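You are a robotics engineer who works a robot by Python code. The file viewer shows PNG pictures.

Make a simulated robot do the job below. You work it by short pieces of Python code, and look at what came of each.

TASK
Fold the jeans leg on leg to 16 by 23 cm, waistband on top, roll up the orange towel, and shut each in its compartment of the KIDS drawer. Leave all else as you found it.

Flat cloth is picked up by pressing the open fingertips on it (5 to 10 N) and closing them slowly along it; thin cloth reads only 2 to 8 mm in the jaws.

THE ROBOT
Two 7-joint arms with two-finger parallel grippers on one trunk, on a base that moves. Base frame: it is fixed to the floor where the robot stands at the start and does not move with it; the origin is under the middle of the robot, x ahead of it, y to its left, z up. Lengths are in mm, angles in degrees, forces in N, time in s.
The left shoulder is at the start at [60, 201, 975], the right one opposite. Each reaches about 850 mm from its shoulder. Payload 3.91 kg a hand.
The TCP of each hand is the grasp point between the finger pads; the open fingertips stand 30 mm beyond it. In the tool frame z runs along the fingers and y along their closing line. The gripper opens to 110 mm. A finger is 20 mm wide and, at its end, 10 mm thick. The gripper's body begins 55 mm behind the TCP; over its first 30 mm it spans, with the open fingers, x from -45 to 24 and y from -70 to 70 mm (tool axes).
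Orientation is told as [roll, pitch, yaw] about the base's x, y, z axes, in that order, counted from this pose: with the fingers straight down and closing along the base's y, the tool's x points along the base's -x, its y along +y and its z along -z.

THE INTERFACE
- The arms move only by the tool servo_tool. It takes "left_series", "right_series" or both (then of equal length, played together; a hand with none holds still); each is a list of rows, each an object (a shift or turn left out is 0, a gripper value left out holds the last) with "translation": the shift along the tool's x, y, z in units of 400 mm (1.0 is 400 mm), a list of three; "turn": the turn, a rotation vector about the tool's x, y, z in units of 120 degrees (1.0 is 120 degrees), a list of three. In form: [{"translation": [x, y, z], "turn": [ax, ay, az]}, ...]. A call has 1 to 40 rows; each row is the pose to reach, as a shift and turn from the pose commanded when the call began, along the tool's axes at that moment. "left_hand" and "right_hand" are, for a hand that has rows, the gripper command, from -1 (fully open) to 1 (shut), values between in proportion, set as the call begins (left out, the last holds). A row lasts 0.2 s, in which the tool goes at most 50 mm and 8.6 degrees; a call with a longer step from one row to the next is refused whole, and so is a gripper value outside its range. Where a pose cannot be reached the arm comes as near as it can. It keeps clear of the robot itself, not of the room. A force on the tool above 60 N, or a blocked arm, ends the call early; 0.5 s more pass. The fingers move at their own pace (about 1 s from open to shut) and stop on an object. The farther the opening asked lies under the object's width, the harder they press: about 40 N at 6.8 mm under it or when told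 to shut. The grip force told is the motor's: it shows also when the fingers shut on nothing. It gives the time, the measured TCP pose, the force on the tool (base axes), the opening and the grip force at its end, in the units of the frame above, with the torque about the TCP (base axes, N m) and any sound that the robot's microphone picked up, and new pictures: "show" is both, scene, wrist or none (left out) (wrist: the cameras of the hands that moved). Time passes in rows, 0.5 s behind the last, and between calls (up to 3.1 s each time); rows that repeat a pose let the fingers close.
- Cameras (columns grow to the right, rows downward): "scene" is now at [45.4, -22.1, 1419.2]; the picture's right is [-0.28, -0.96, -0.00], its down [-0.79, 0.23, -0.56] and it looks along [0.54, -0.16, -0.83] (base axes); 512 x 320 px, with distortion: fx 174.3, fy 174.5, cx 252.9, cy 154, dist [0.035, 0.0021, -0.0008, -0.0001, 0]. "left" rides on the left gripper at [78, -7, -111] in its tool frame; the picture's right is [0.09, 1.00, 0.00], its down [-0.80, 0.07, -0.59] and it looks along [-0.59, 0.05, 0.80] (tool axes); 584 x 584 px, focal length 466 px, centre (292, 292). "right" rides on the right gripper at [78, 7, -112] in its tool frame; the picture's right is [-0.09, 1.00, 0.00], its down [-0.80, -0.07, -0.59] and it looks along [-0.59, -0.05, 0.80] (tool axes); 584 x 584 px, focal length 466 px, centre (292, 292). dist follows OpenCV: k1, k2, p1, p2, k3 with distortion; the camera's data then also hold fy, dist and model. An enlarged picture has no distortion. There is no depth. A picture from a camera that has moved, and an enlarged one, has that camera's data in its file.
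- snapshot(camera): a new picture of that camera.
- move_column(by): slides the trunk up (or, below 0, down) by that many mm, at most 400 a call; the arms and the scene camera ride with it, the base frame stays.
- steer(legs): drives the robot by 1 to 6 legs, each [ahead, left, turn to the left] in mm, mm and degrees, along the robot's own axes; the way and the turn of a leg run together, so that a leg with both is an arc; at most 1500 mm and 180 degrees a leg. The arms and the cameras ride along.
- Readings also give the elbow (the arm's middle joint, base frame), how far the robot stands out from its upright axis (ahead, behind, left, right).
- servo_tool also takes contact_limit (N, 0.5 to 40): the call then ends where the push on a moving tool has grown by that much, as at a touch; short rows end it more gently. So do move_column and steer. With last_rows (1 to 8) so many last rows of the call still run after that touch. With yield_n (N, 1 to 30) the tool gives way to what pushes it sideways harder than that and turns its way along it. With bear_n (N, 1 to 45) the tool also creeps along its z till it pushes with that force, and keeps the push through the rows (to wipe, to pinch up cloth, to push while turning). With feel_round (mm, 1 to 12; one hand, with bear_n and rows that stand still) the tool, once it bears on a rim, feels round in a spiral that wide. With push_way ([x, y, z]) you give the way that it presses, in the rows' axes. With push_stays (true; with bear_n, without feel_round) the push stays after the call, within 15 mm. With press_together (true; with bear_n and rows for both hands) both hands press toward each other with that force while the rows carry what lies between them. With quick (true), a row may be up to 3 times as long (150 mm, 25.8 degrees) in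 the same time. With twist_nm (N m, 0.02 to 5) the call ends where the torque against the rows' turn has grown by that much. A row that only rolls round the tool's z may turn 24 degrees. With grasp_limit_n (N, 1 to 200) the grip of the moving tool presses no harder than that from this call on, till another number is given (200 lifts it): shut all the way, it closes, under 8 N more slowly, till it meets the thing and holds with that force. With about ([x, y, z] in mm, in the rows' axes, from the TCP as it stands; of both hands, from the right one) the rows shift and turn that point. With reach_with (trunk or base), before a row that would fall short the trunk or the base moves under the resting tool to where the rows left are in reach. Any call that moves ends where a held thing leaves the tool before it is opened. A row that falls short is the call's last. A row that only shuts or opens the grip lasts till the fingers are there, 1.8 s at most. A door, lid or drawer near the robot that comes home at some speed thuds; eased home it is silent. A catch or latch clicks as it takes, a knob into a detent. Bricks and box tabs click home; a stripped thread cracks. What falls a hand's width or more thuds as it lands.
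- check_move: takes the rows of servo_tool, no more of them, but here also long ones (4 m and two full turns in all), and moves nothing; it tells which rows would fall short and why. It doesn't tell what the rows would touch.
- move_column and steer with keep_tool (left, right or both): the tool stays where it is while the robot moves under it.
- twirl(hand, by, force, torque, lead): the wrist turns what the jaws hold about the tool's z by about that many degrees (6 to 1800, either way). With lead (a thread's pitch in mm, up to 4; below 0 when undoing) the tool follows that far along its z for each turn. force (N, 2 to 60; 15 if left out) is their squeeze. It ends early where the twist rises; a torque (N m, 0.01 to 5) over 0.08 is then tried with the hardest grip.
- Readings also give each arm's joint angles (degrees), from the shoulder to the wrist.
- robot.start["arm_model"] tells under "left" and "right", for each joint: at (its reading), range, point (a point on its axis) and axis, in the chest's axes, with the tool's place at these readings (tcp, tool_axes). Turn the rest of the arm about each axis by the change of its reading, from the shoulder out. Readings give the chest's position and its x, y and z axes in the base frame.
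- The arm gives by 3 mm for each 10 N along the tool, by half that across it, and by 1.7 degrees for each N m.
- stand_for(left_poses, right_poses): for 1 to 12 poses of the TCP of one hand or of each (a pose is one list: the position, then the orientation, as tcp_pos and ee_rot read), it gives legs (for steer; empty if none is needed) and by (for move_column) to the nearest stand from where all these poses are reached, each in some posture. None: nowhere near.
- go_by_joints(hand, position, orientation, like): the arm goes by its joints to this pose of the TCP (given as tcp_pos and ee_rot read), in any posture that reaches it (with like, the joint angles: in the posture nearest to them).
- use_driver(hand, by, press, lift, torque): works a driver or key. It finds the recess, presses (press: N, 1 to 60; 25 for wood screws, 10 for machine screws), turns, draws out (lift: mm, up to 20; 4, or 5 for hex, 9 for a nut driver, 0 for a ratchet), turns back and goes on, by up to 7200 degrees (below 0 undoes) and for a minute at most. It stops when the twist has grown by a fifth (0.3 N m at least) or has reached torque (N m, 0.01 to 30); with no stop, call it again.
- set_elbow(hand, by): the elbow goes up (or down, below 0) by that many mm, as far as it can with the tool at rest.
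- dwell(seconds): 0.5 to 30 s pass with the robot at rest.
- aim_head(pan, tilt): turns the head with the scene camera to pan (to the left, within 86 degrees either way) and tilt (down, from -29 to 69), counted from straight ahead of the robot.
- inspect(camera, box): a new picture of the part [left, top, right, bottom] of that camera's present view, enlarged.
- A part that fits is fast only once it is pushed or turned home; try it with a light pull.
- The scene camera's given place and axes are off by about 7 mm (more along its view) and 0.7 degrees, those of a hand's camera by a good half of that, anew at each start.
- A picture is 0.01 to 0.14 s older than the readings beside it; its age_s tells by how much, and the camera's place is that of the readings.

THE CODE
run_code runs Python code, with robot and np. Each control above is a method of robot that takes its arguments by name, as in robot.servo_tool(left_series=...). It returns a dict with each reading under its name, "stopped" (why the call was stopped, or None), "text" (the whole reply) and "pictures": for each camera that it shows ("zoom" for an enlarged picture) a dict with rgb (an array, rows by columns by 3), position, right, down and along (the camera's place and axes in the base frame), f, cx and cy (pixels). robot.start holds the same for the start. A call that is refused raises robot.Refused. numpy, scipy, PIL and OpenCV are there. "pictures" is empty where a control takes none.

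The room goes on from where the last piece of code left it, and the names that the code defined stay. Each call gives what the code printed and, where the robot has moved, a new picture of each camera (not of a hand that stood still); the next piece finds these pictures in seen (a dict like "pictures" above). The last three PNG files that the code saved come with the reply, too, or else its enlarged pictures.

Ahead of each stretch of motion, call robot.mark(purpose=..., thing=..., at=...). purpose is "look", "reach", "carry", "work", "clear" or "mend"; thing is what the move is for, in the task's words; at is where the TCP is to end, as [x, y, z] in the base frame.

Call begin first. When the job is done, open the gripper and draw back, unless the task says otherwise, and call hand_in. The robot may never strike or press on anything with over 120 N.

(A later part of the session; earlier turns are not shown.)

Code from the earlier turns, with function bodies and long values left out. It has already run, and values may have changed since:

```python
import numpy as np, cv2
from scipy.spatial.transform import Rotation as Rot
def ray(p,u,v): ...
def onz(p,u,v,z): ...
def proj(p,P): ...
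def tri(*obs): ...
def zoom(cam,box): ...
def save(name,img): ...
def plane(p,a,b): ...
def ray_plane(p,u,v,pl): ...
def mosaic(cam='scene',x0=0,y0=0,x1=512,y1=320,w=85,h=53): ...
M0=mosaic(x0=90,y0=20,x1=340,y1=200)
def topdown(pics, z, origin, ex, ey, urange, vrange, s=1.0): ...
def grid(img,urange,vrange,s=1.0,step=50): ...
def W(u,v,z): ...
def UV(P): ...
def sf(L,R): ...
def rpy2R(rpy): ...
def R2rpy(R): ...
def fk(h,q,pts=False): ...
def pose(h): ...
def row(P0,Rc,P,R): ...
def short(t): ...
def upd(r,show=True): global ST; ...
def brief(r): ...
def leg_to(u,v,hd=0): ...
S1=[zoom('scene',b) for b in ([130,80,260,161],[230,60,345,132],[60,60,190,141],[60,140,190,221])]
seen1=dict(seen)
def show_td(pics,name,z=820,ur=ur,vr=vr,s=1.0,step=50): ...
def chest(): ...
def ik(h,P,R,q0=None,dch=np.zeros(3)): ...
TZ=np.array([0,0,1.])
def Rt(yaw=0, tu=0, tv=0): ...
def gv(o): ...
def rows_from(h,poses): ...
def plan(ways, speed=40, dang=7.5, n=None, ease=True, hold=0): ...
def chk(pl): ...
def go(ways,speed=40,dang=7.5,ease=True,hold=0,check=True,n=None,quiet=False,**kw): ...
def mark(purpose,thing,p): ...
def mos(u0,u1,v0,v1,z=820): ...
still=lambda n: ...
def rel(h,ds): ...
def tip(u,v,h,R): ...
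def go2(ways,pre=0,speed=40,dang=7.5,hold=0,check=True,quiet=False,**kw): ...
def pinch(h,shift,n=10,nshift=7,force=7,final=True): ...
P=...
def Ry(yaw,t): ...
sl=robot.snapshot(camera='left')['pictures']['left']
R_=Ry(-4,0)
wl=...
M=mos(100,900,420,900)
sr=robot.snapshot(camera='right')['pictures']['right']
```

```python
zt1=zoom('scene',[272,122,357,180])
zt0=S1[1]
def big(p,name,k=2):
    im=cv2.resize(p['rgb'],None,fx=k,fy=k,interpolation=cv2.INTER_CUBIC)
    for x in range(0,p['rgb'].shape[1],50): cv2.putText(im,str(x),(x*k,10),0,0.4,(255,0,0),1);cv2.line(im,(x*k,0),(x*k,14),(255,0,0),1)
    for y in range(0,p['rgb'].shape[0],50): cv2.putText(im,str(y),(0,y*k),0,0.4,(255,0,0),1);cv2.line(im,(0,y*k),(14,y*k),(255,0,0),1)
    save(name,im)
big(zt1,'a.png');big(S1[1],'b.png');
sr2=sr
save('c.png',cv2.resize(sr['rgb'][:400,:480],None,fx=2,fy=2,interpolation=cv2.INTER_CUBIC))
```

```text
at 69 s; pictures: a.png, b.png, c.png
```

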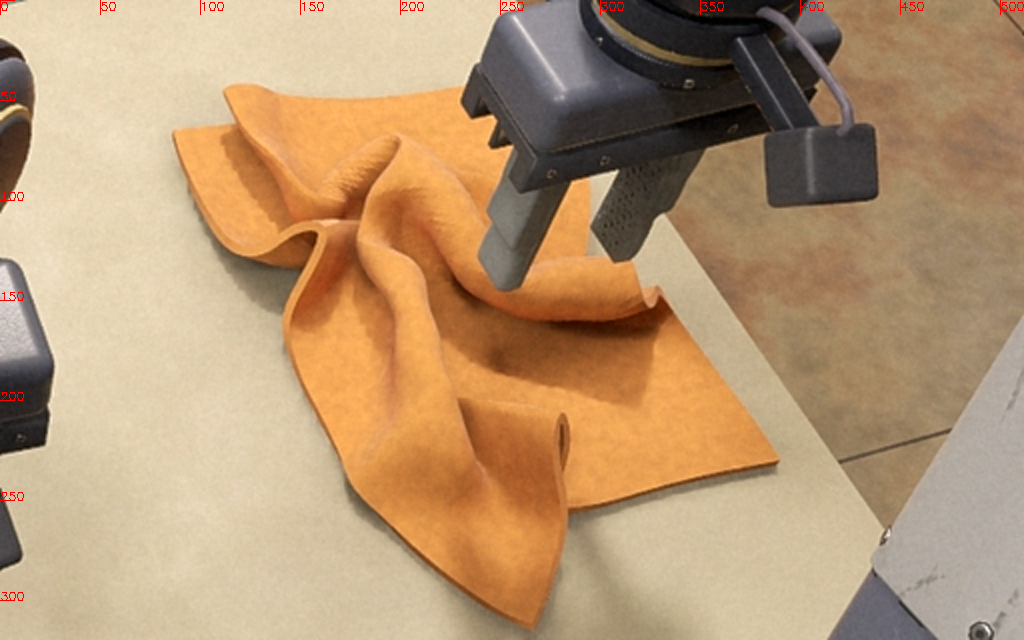

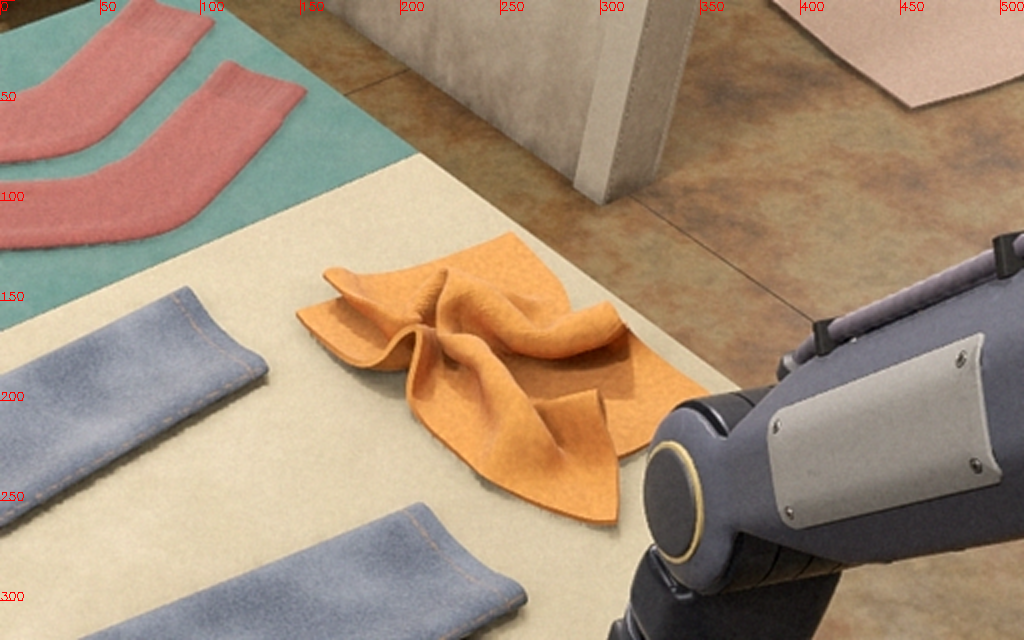

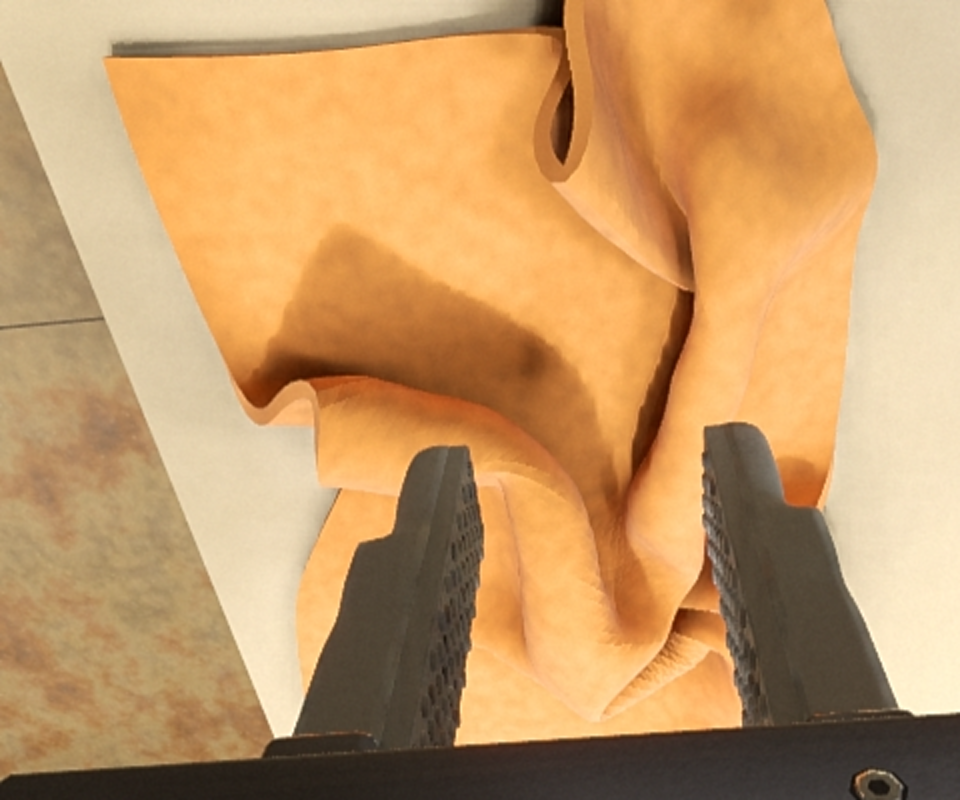

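```python
def T(*o):
    X,e=tri(*o);return UV(X),e
r1=seen1['right']
pts={}
pts['A']=T((zt1,267,313),(zt0,308,262))
pts['B']=T((zt1,389,230),(sr2,53,29))
pts['nearloop']=T((zt1,281,207),(zt0,299,195),(sr2,280,90),(r1,66,177))
pts['C']=T((zt1,87,66),(zt0,148,156))
pts['farloop']=T((zt1,119,43),(zt0,166,134))
pts['leftloop']=T((zt1,156,112),(zt0,208,162))
pts['left1']=T((zt1,143,165),(zt0,205,201))
pts['left2']=T((zt1,174,238),(zt0,240,237))
pts['left0']=T((zt1,122,127),(zt0,182,183))
pts['rightloop']=T((zt1,317,131),(zt0,306,152))
pts['right1']=T((zt1,329,145),(sr2,130,208))
for k,v in pts.items():print(k,v)
print('D',UV(onz(zt0,256,117,825)))
big(r1,'a.png',k=2)
```

```text
A (array([684. , 495. , 814.2]), [1.0, 1.0])
B (array([813.3, 536. , 823.7]), [7.6, 7.6])
nearloop (array([705.4, 560.9, 872.7]), [7.2, 5.1, 5.6, 6.4])
C (array([644.6, 794.7, 810. ]), [0.6, 0.6])
farloop (array([673.4, 791.9, 837.7]), [0.3, 0.3])
leftloop (array([659.1, 683.8, 864. ]), [0.9, 0.9])
left1 (array([644.9, 662.3, 817.9]), [0.9, 0.9])
left2 (array([641.6, 583.9, 813. ]), [0.1, 0.1])
left0 (array([644.1, 710.9, 816.1]), [2.2, 2.2])
rightloop (array([791.4, 628.2, 857.3]), [0.2, 0.2])
right1 (array([772.2, 599.5, 887. ]), [4.3, 4.3])
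D [822.  760.8 825. ]
at 69 s; pictures: a.png
```

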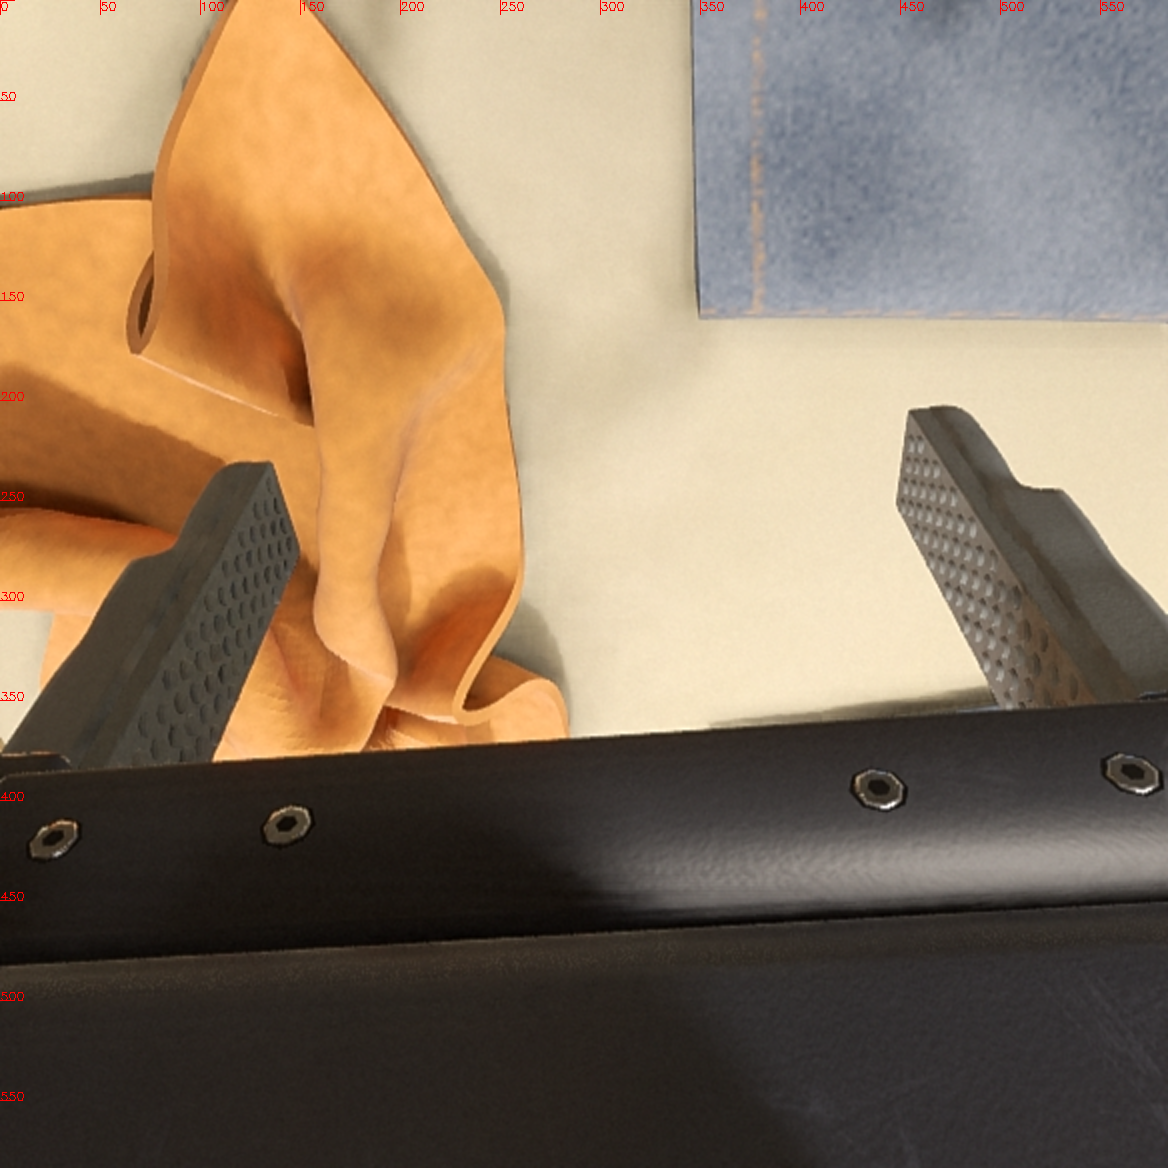

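```python
import os,glob
fs=sorted(os.listdir('.'));print([f for f in fs if 'zoom' not in f][:80])
Pc=W(519.7,454.9,904.2);Rr=Rt(-90)
pc={'position':Pc+Rr@np.array([78,7,-112]),'right':Rr@np.array([-0.09,1,0]),'down':Rr@np.array([-.8,-.07,-.59]),'along':Rr@np.array([-.59,-.05,.8]),'f':466,'cx':292,'cy':292}
for z in(30,100,200,260):
    print(z,[UV(onz(pc,u,v,z))[:2]-[279.8,186.1] for u,v in((0,44),(130,33),(175,27),(203,17))])
zb1=zoom('scene',[120,190,330,320]);
zb2=zoom('scene',[255,185,340,238])
```

```text
['.link', '.mark', '.new', '.shown', 'a.png', 'b.png', 'c.png', 'now.json', 'pics', 'printed.txt', 'td.png', 'td1.png', 'td2.png', 'td3.png']
30 [array([ 257.4, -290.2]), array([261.6, -37.9]), array([259.6,  48.9]), array([248.4, 104.3])]
100 [array([ 250.6, -250. ]), array([254.6, -15.6]), array([252.6,  65. ]), array([242.3, 116.5])]
200 [array([ 240.9, -192.6]), array([244.5,  16.2]), array([242.7,  88. ]), array([233.5, 133.9])]
260 [array([ 235.1, -158.2]), array([238.4,  35.3]), array([236.8, 101.8]), array([228.2, 144.3])]
at 69 s; pictures: 250_zoom.png, 251_zoom.png
```

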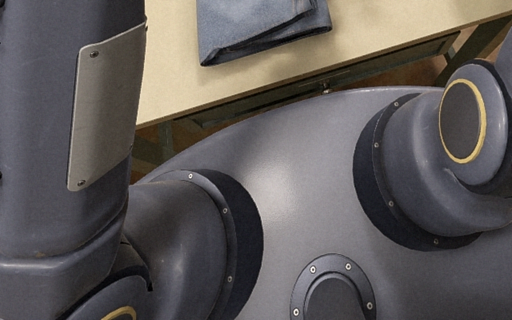

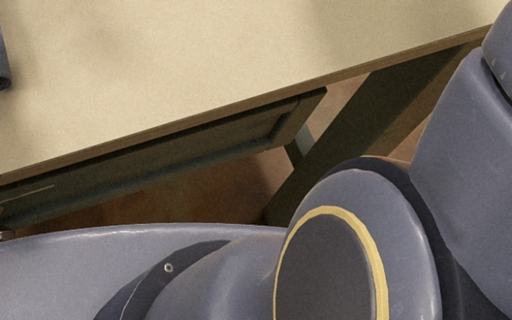

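```python
mark('reach','orange towel',(645,760,925))
r=upd(robot.steer(legs=[leg_to(515,186)]))
pl=plan({'left':[(644,760,925,Rt(-94))],'right':[(794,745,925,Rt(87))]});chk(pl)
chk(plan({'left':[(644,760,925,Rt(-94)),(644,760,852,Rt(-94))],'right':[(794,745,925,Rt(87)),(794,745,852,Rt(87))]}))
```

```text
t=71.1 stopped=None
 L uvz=[629.4 561.3 949.6] rpy=[ 0.   0.  -3.8] F=[-0.   0.5  0. ] M=[-0.03, 0.07, 0.02] open=28.4 grip=0.0 q=[-52  54  -9  92  -9  48  48]
 R uvz=[929.6 601.4 959.1] rpy=[ 0.2  0.  -0. ] F=[ 0.1  0.1 -0.1] M=[0.02, 0.03, 0.01] open=39.7 grip=0.2 q=[ 21  25  -9 100 -19  48 -16]
 base uv=[509.5 186.1] hd=-0.1 chest z=1104
rows 14 every row is in reach
rows 15 every row is in reach
at 71 s; pictures: scene, right, left
```

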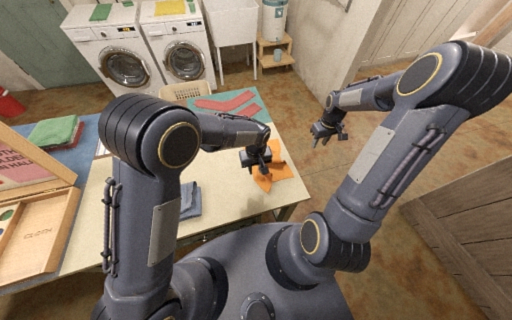

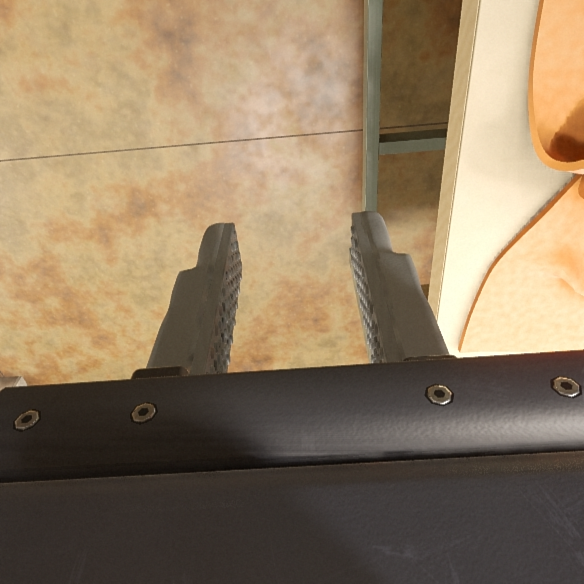

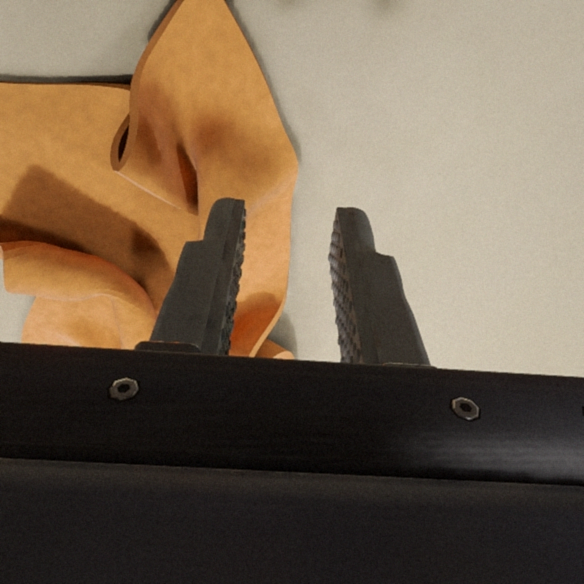

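```python
r=go({'left':[(642,760,930,Rt(-94))],'right':[(792,745,930,Rt(87))]},left_hand=gv(46),right_hand=gv(46))
def hands(z=824,ur=(560,880),vr=(620,860),s=3,step=20,which=('left','right')):
    out={}
    for h,n in(('left','td2.png'),('right','td3.png')):
        if h in which:
            out[h]=robot.snapshot(camera=h)['pictures'][h];show_td([out[h]],n,z=z,ur=ur,vr=vr,s=s,step=step)
    return out
H=hands()
```

```text
rows 14 every row is in reach
t=75.1 stopped=None
 L uvz=[641.7 759.4 930.2] rpy=[ -0.2   0.2 -94.1] F=[-0.1  0.7  0. ] M=[-0.04, 0.07, 0.01] open=46.4 grip=0.0 q=[-29  79  10  40 -28  75 -51]
 R uvz=[791.7 744.  930.7] rpy=[ 0.1 -0.2 87.2] F=[ 0.3 -0.3 -0.1] M=[0.06, -0.02, 0.0] open=45.8 grip=0.1 q=[ 14  46  11  79 -33  58 -75]
 base uv=[509.6 186.1] hd=-0.0 chest z=1104
at 75 s; pictures: scene, right, left, td2.png, td3.png
```

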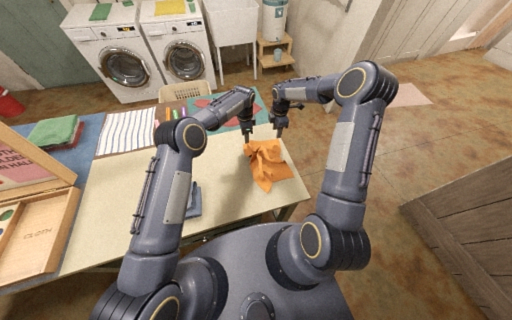

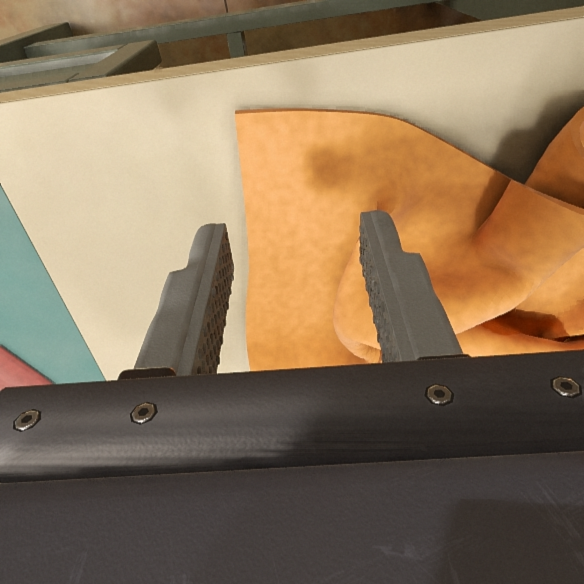

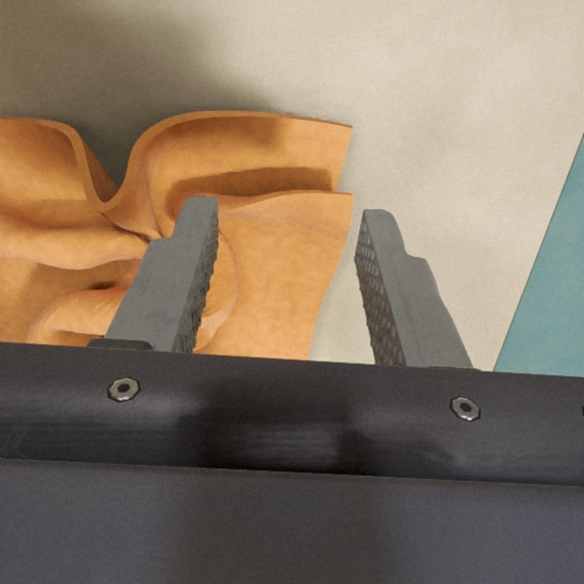

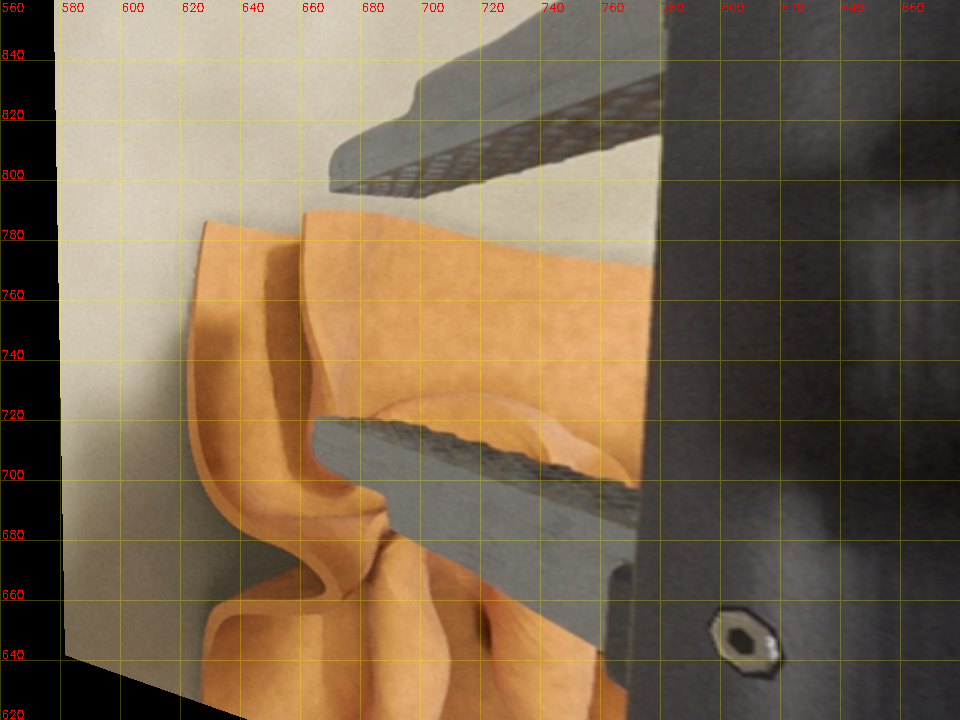

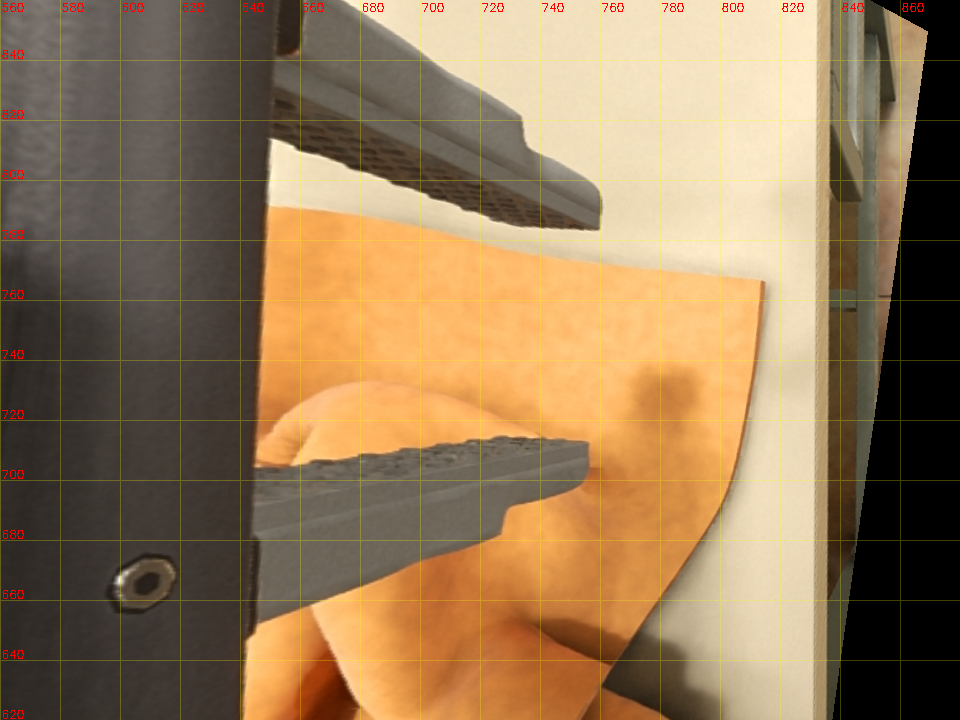

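```python
def pinch2(shift,n=10,nshift=8,force=7):
    r=upd(robot.servo_tool(left_series=still(5),right_series=still(5),bear_n=force))
    ds=[tuple(np.array(shift)*min(1,(i+1)/nshift)) for i in range(n)]
    r=upd(robot.servo_tool(left_series=rel('left',ds),right_series=rel('right',ds),left_hand=1,right_hand=1,bear_n=force,grasp_limit_n=7))
    r=upd(robot.servo_tool(left_series=still(3),right_series=still(3),left_hand=1,right_hand=1,bear_n=force-1,grasp_limit_n=200))
    return r
mark('reach','orange towel',(640,766,852))
r=go({'left':[(640,766,858,Rt(-96,-3))],'right':[(784,750,858,Rt(86,-3))]},speed=25)
mark('work','orange towel',(640,756,852))
r=pinch2((-1,-10,0))
```

```text
rows 4 every row is in reach
t=76.5 stopped=None
 L uvz=[640.  765.3 858. ] rpy=[ -2.7  -0.5 -95.7] F=[-0.2  0.3  0.2] M=[-0.05, 0.03, 0.01] open=46.4 grip=0.1 q=[-26  88  10  34 -28  73 -56]
 R uvz=[783.6 749.5 857.5] rpy=[ 2.7  0.4 86. ] F=[ 0.   0.  -0.1] M=[0.0, 0.01, 0.0] open=45.8 grip=0.1 q=[ 14  56   9  75 -35  54 -73]
 base uv=[509.6 186.1] hd=-0.0 chest z=1104
t=77.7 stopped=None
 L uvz=[640.1 765.8 853. ] rpy=[ -2.4  -0.5 -95.7] F=[-0.  -1.4  7.8] M=[0.05, -0.02, 0.02] open=46.4 grip=0.1 q=[-26  89  10  33 -28  72 -56]
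 R uvz=[783.8 749.8 853.4] rpy=[ 2.4  0.4 86. ] F=[-0.3  0.2  6.4] M=[0.04, -0.09, 0.01] open=45.5 grip=0.1 q=[ 14  57   8  75 -35  53 -73]
 base uv=[509.6 186.1] hd=-0.0 chest z=1104
t=80.3 stopped=None
 L uvz=[639.1 756.  852.8] rpy=[ -2.7  -0.3 -95.9] F=[-0.3  0.7  6. ] M=[0.02, 0.11, 0.01] open=20.6 grip=1.1 q=[-26  87  10  38 -28  70 -54]
 R uvz=[782.7 739.8 853.1] rpy=[ 2.7  0.4 85.7] F=[-0.4  0.4  7.5] M=[-0.01, 0.03, 0.01] open=14.5 grip=3.7 q=[ 14  56   8  77 -35  52 -72]
 base uv=[509.5 186. ] hd=-0.0 chest z=1104
t=81.6 stopped=None
 L uvz=[638.6 756.4 853.6] rpy=[ -2.9  -0.5 -95.8] F=[-0.7  1.4  6. ] M=[-0.05, 0.05, 0.02] open=5.2 grip=38.5 q=[-26  87  10  37 -28  71 -55]
 R uvz=[782.7 739.6 853.6] rpy=[ 2.7  0.4 85.6] F=[-1.1 -1.4  7. ] M=[-0.01, 0.02, -0.01] open=7.0 grip=15.1 q=[ 14  56   8  77 -35  52 -72]
 base uv=[509.6 186.1] hd=-0.0 chest z=1104
at 82 s; pictures: scene, right, left
```

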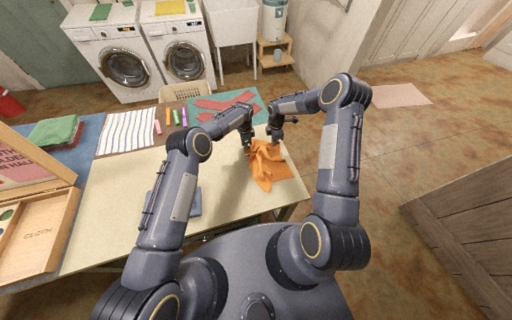

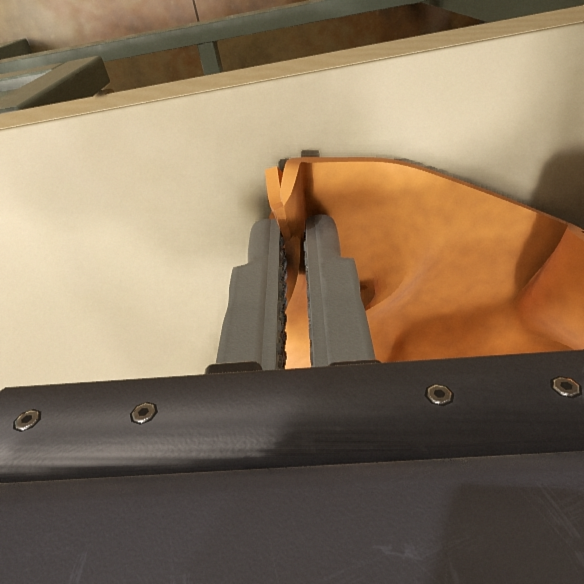

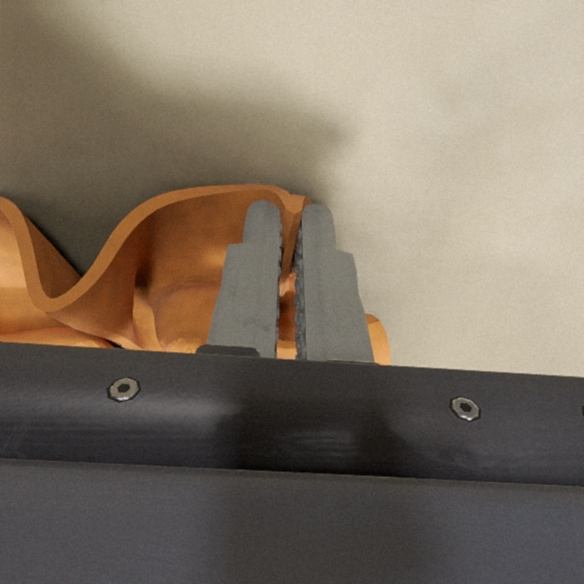

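```python
wl=[tip(610,762,60,Rt(-93,0)),tip(535,780,200,Rt(-90,12))]
wr=[tip(775,752,60,Rt(88,0)),tip(730,780,200,Rt(90,12))]
mark('work','orange towel',wl[-1])
r=go({'left':wl,'right':wr},speed=30)
def zs(P,w=110):
    p=robot.snapshot(camera='scene')['pictures']['scene'];c=proj(p,W(*P));h=w*320/512
    x=float(np.clip(c[0]-w/2,0,512-w));y=float(np.clip(c[1]-h/2,0,320-h))
    return zoom('scene',[x,y,x+w,y+h])
z=zs((630,740,930),130)
```

```text
rows 9 every row is in reach
t=84.0 stopped=None
 L uvz=[ 534.9  772.3 1046.1] rpy=[ 11.8   0.  -90.1] F=[ 0.6  0.4 -0.5] M=[-0.06, 0.16, -0.04] open=4.9 grip=38.9 q=[-25  53   6  64 -32  65 -49]
 R uvz=[ 729.4  774.1 1046.8] rpy=[-11.7   0.1  90.5] F=[-0.8 -0.4 -0.5] M=[-0.02, 0.06, -0.03] open=4.3 grip=39.6 q=[  4  37  13  78 -34  59 -71]
 base uv=[509.6 186.1] hd=-0.1 chest z=1104
at 84 s; pictures: scene, right, left, 270_zoom.png
```

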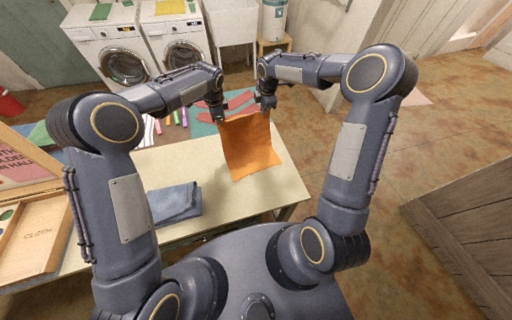

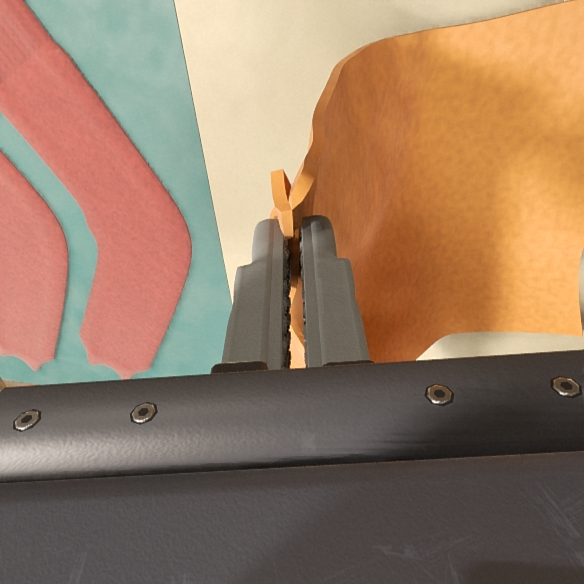

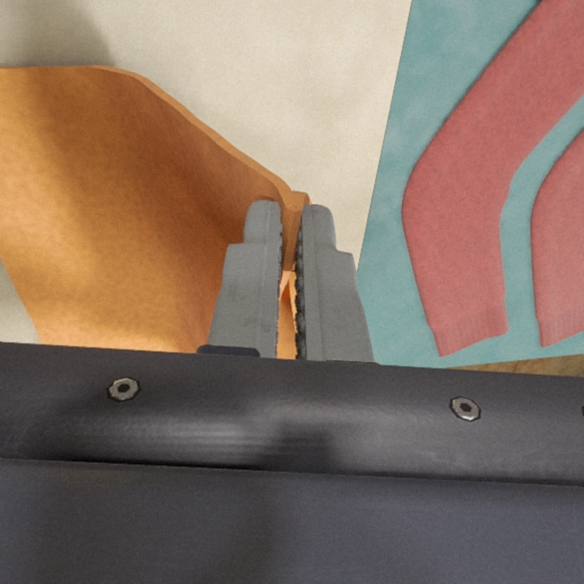

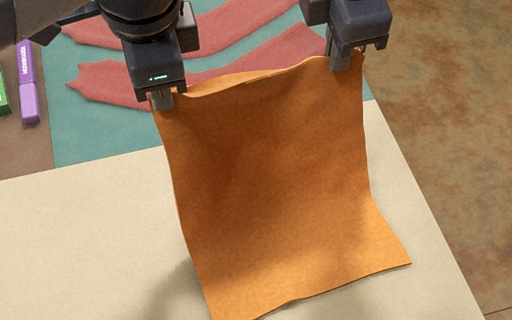

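```python
print(UV(onz(z,411,263,823)))
z2_=zs((630,780,1020),75)
z3_=zs((650,650,825),90)
H=hands(z=823,ur=(480,860),vr=(560,860),s=2.5)
```

```text
[789.8 614.3 823. ]
at 84 s; pictures: td2.png, td3.png
```

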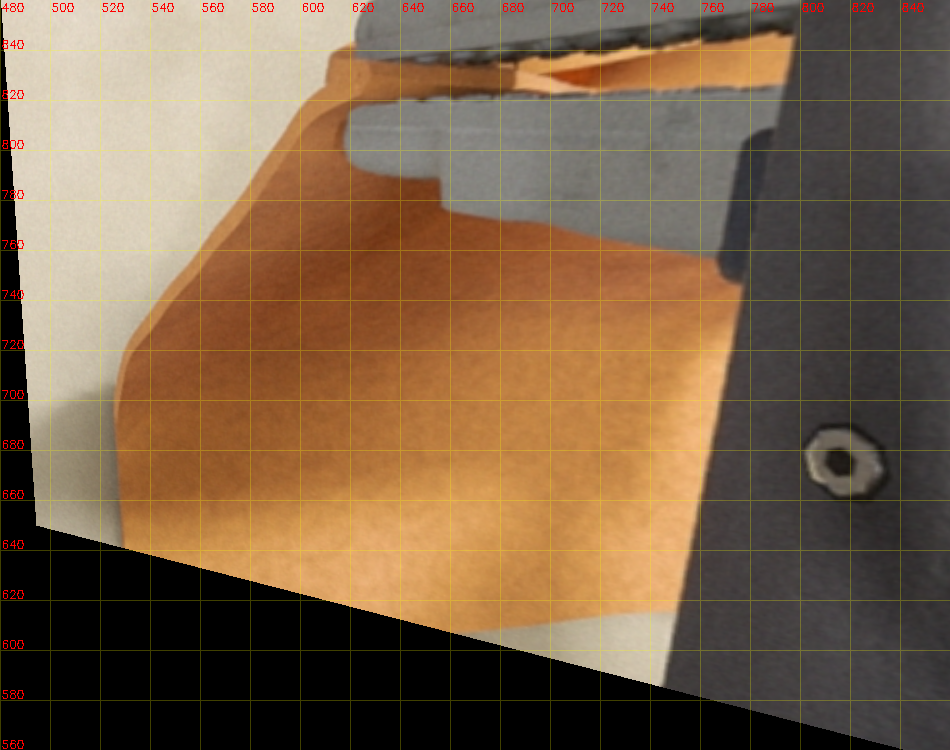

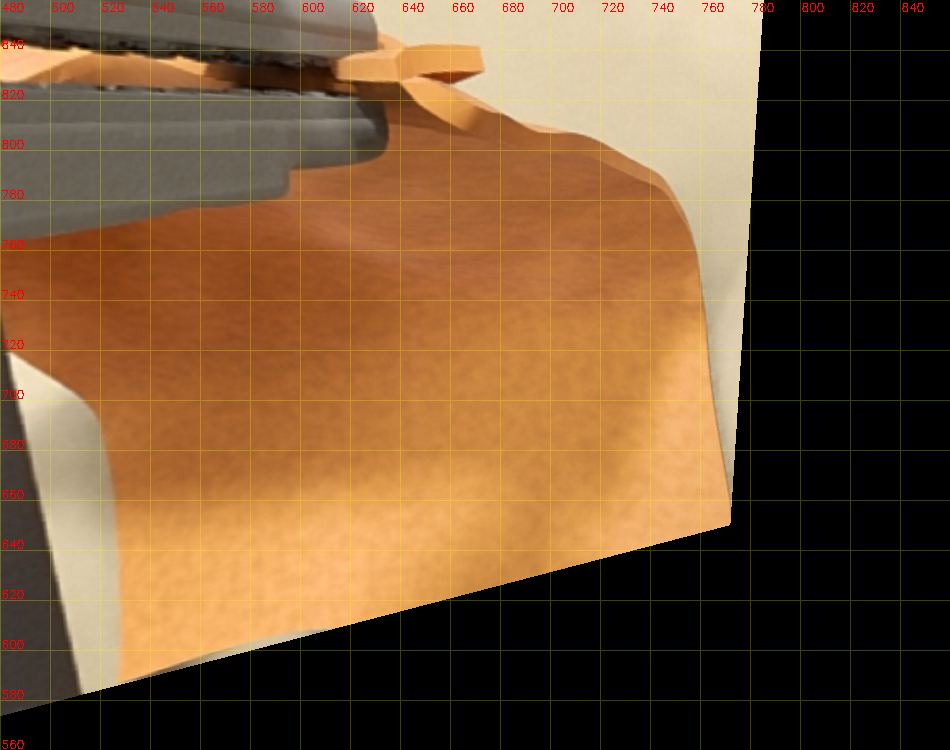

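```python
big(z2_,'a.png');big(z3_,'b.png')
```

```text
at 84 s; pictures: a.png, b.png
```

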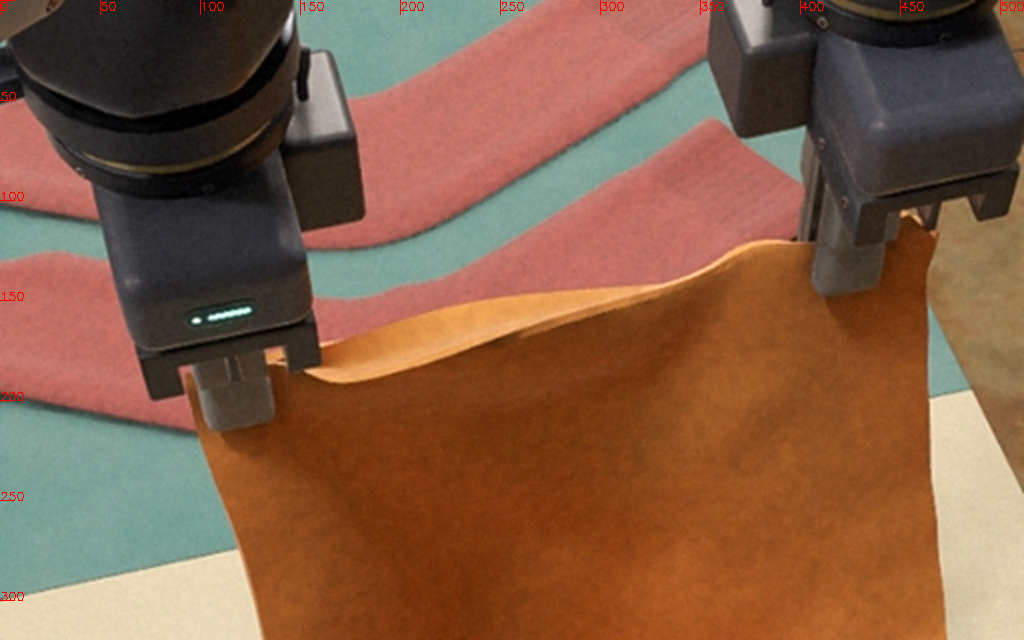

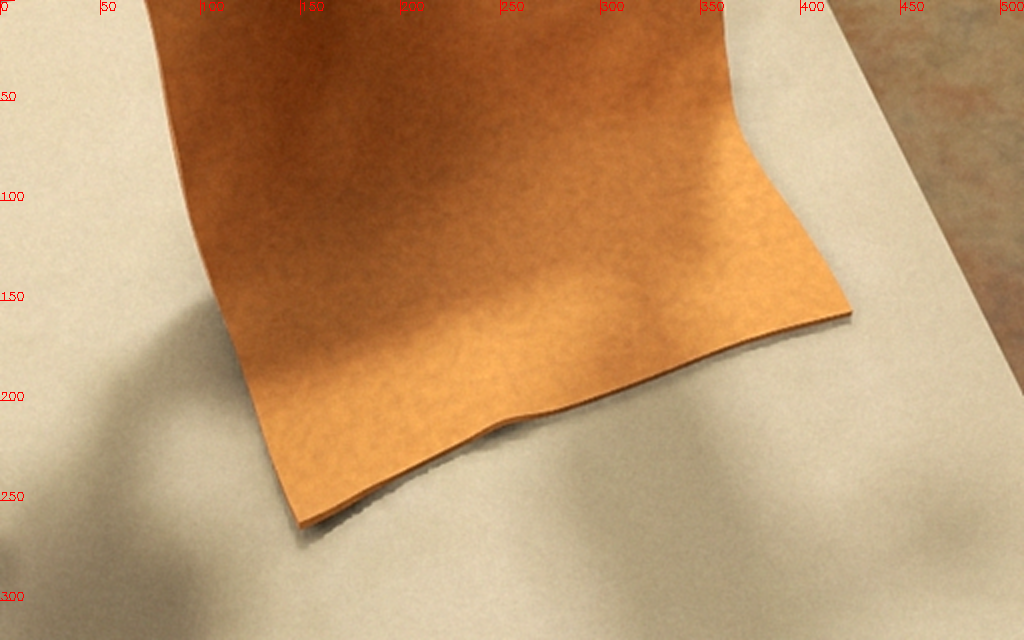

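```python
wl=[tip(518,808,290,Rt(-90,18)),tip(503,832,375,Rt(-90,22))]
wr=[tip(720,808,290,Rt(90,18)),tip(709,832,375,Rt(90,22))]
wl2=[tip(503,v,h,Rt(-90,t)) for v,h,t in((808,335,22),(705,238,20),(590,125,16),(500,45,12),(472,24,10))]
wr2=[tip(709,v,h,Rt(90,t)) for v,h,t in((808,335,22),(705,238,20),(590,125,16),(500,45,12),(472,24,10))]
chk(plan({'left':wl+wl2,'right':wr+wr2},speed=32))
mark('work','orange towel',wl[-1])
r=go({'left':wl,'right':wr},speed=28,hold=2)
z2_=zs((610,830,1190),85)
z3_=zs((610,830,900),110)
```

```text
rows 23 every row is in reach
rows 10 every row is in reach
t=86.9 stopped=None
 L uvz=[ 504.1  819.1 1223.6] rpy=[ 22.3  -0.4 -90.2] F=[ 4.7  0.6 -0.3] M=[-0.21, 0.1, -0.06] open=4.9 grip=38.4 q=[-28  50   6  39 -33  82 -60]
 R uvz=[ 706.5  820.1 1223.5] rpy=[-21.9  -0.4  89.9] F=[-5.3 -0.6 -0.8] M=[0.11, 0.08, 0.12] open=4.3 grip=39.9 q=[ -5  36  15  52 -34  77 -74]
 base uv=[509.6 186.1] hd=-0.0 chest z=1104
at 89 s; pictures: scene, right, left, 282_zoom.png, 284_zoom.png
```

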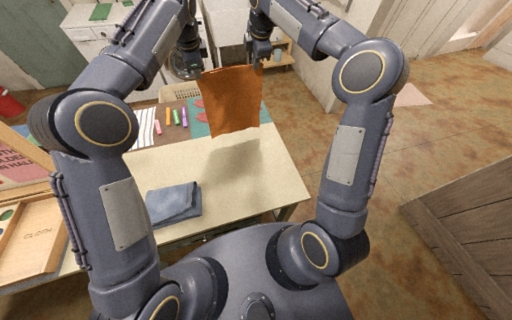

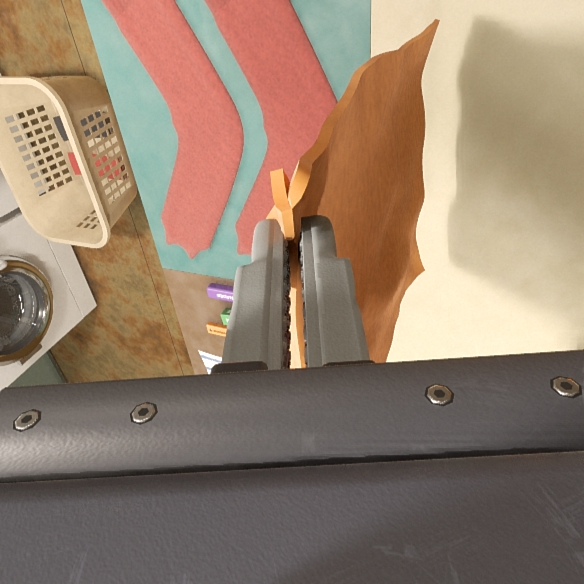

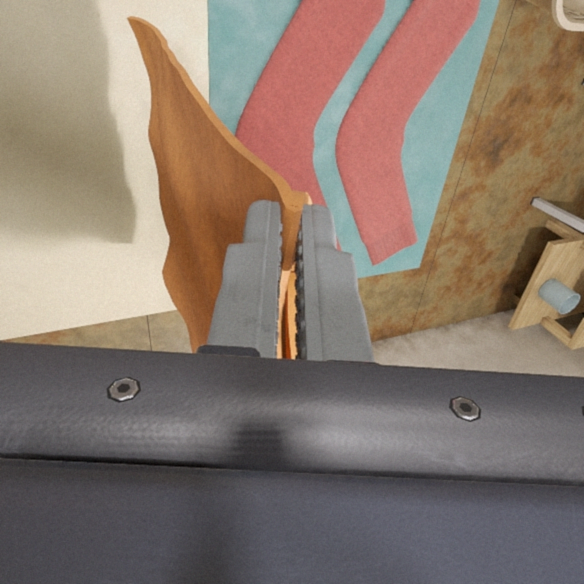

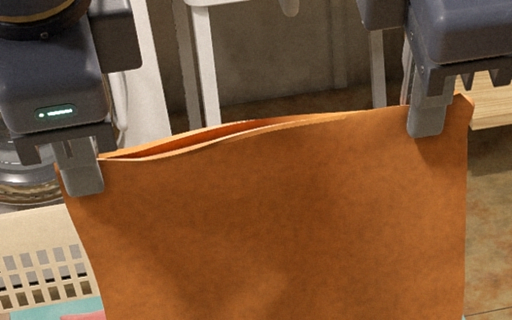

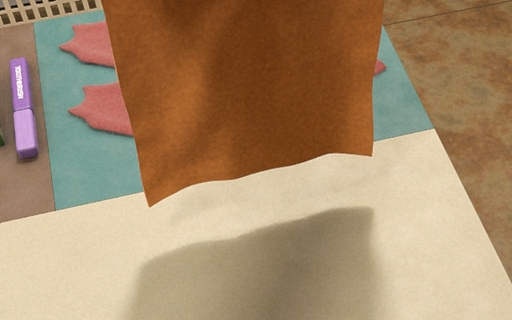

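```python
print(T((z3_,149,207),(seen['left'],130,18),(seen['right'],423,270)))
print(T((z3_,373,156),(seen['right'],438,20)))
z4_=zs((560,830,1200),45)
```

```text
(array([485.7, 818.6, 878.5]), [4.7, 1.4, 4.3])
(array([732.7, 823.5, 878.5]), [8.0, 8.0])
at 90 s; pictures: 287_zoom.png
```

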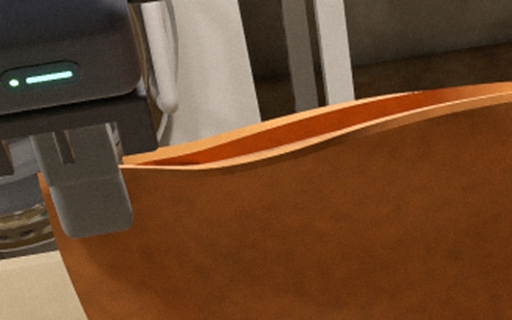

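```python
P=((842,338,22),(800,305,22),(735,262,20),(600,140,16),(505,48,10),(474,20,4))
wl2=[tip(505,v,h,Rt(-90,t)) for v,h,t in P]
wr2=[tip(705,v,h,Rt(90,t)) for v,h,t in P]
mark('work','orange towel',wl2[-1])
r=go({'left':wl2,'right':wr2},speed=26)
M=mos(400,850,420,900);show_td(M,'td1.png',z=824,ur=(380,860),vr=(400,900),s=1.6);
```

```text
rows 21 every row is in reach
t=94.2 stopped=None
 L uvz=[505.6 473.8 870.5] rpy=[  4.8  -0.1 -89.9] F=[ 4.5  0.7 -0.3] M=[-0.1, -0.12, 0.0] open=4.9 grip=38.9 q=[-45  50  -6 128 -50  18   0]
 R uvz=[707.9 474.9 869.1] rpy=[-4.9 -0.1 90.2] F=[-4.7 -0.7  0.3] M=[0.19, -0.12, 0.07] open=4.3 grip=39.4 q=[ -7  34 -10 142 -95  14   3]
 base uv=[509.6 186.1] hd=-0.0 chest z=1104
at 94 s; pictures: scene, right, left, td1.png
```

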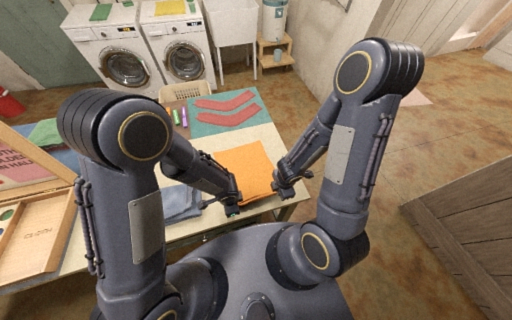

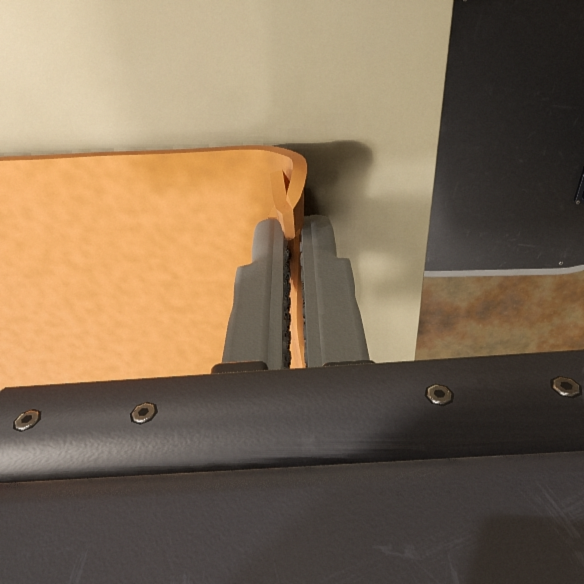

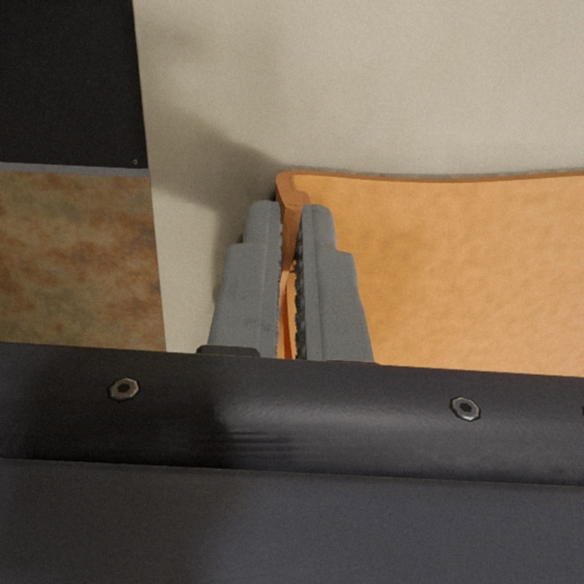

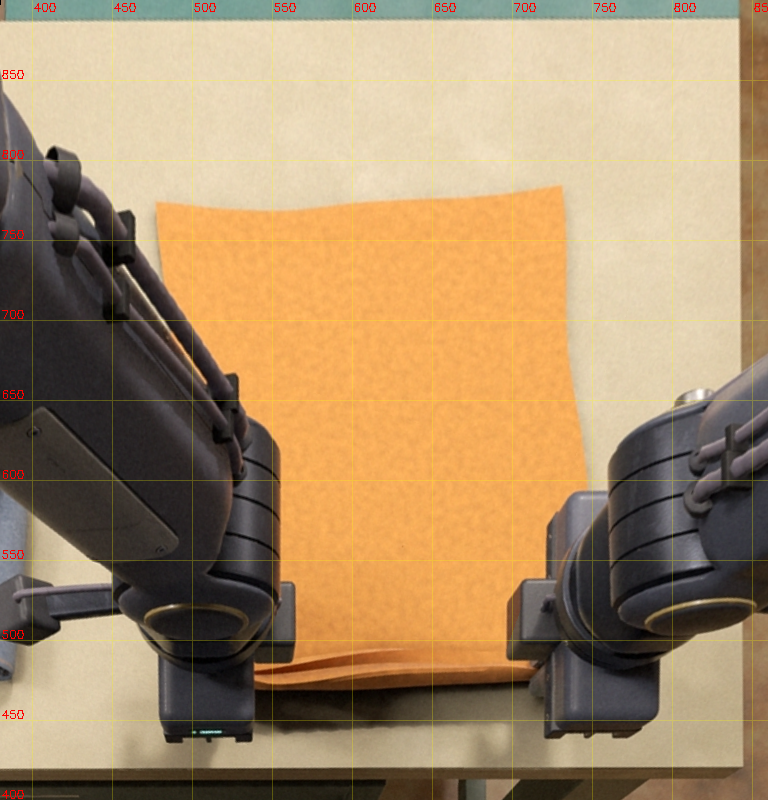

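```python
P=((480,21,-18),(488,20,-36),(495,19,-52))
wl2=[tip(506.5,v,h,Rt(-90,t)) for v,h,t in P]
wr2=[tip(706.5,v,h,Rt(90,t)) for v,h,t in P]
mark('work','orange towel',wl2[-1])
r=go({'left':wl2,'right':wr2},speed=26,dang=7)
z4_=zs((610,500,840),100)
```

```text
rows 10 every row is in reach
t=96.6 stopped=None
 L uvz=[504.6 518.2 856.7] rpy=[-52.3   0.4 -89.5] F=[ 4.8  0.5 -0.1] M=[0.03, -0.1, -0.01] open=4.9 grip=38.5 q=[ -4  75  21  82 -16  82 -48]
 R uvz=[706.3 518.3 856.7] rpy=[52.2  0.2 89.4] F=[-3.7  1.1  2.2] M=[0.13, -0.02, -0.04] open=4.3 grip=40.0 q=[ 14  62  12  93 -24  83 -66]
 base uv=[509.6 186.1] hd=-0.1 chest z=1104
at 97 s; pictures: scene, right, left, 301_zoom.png
```

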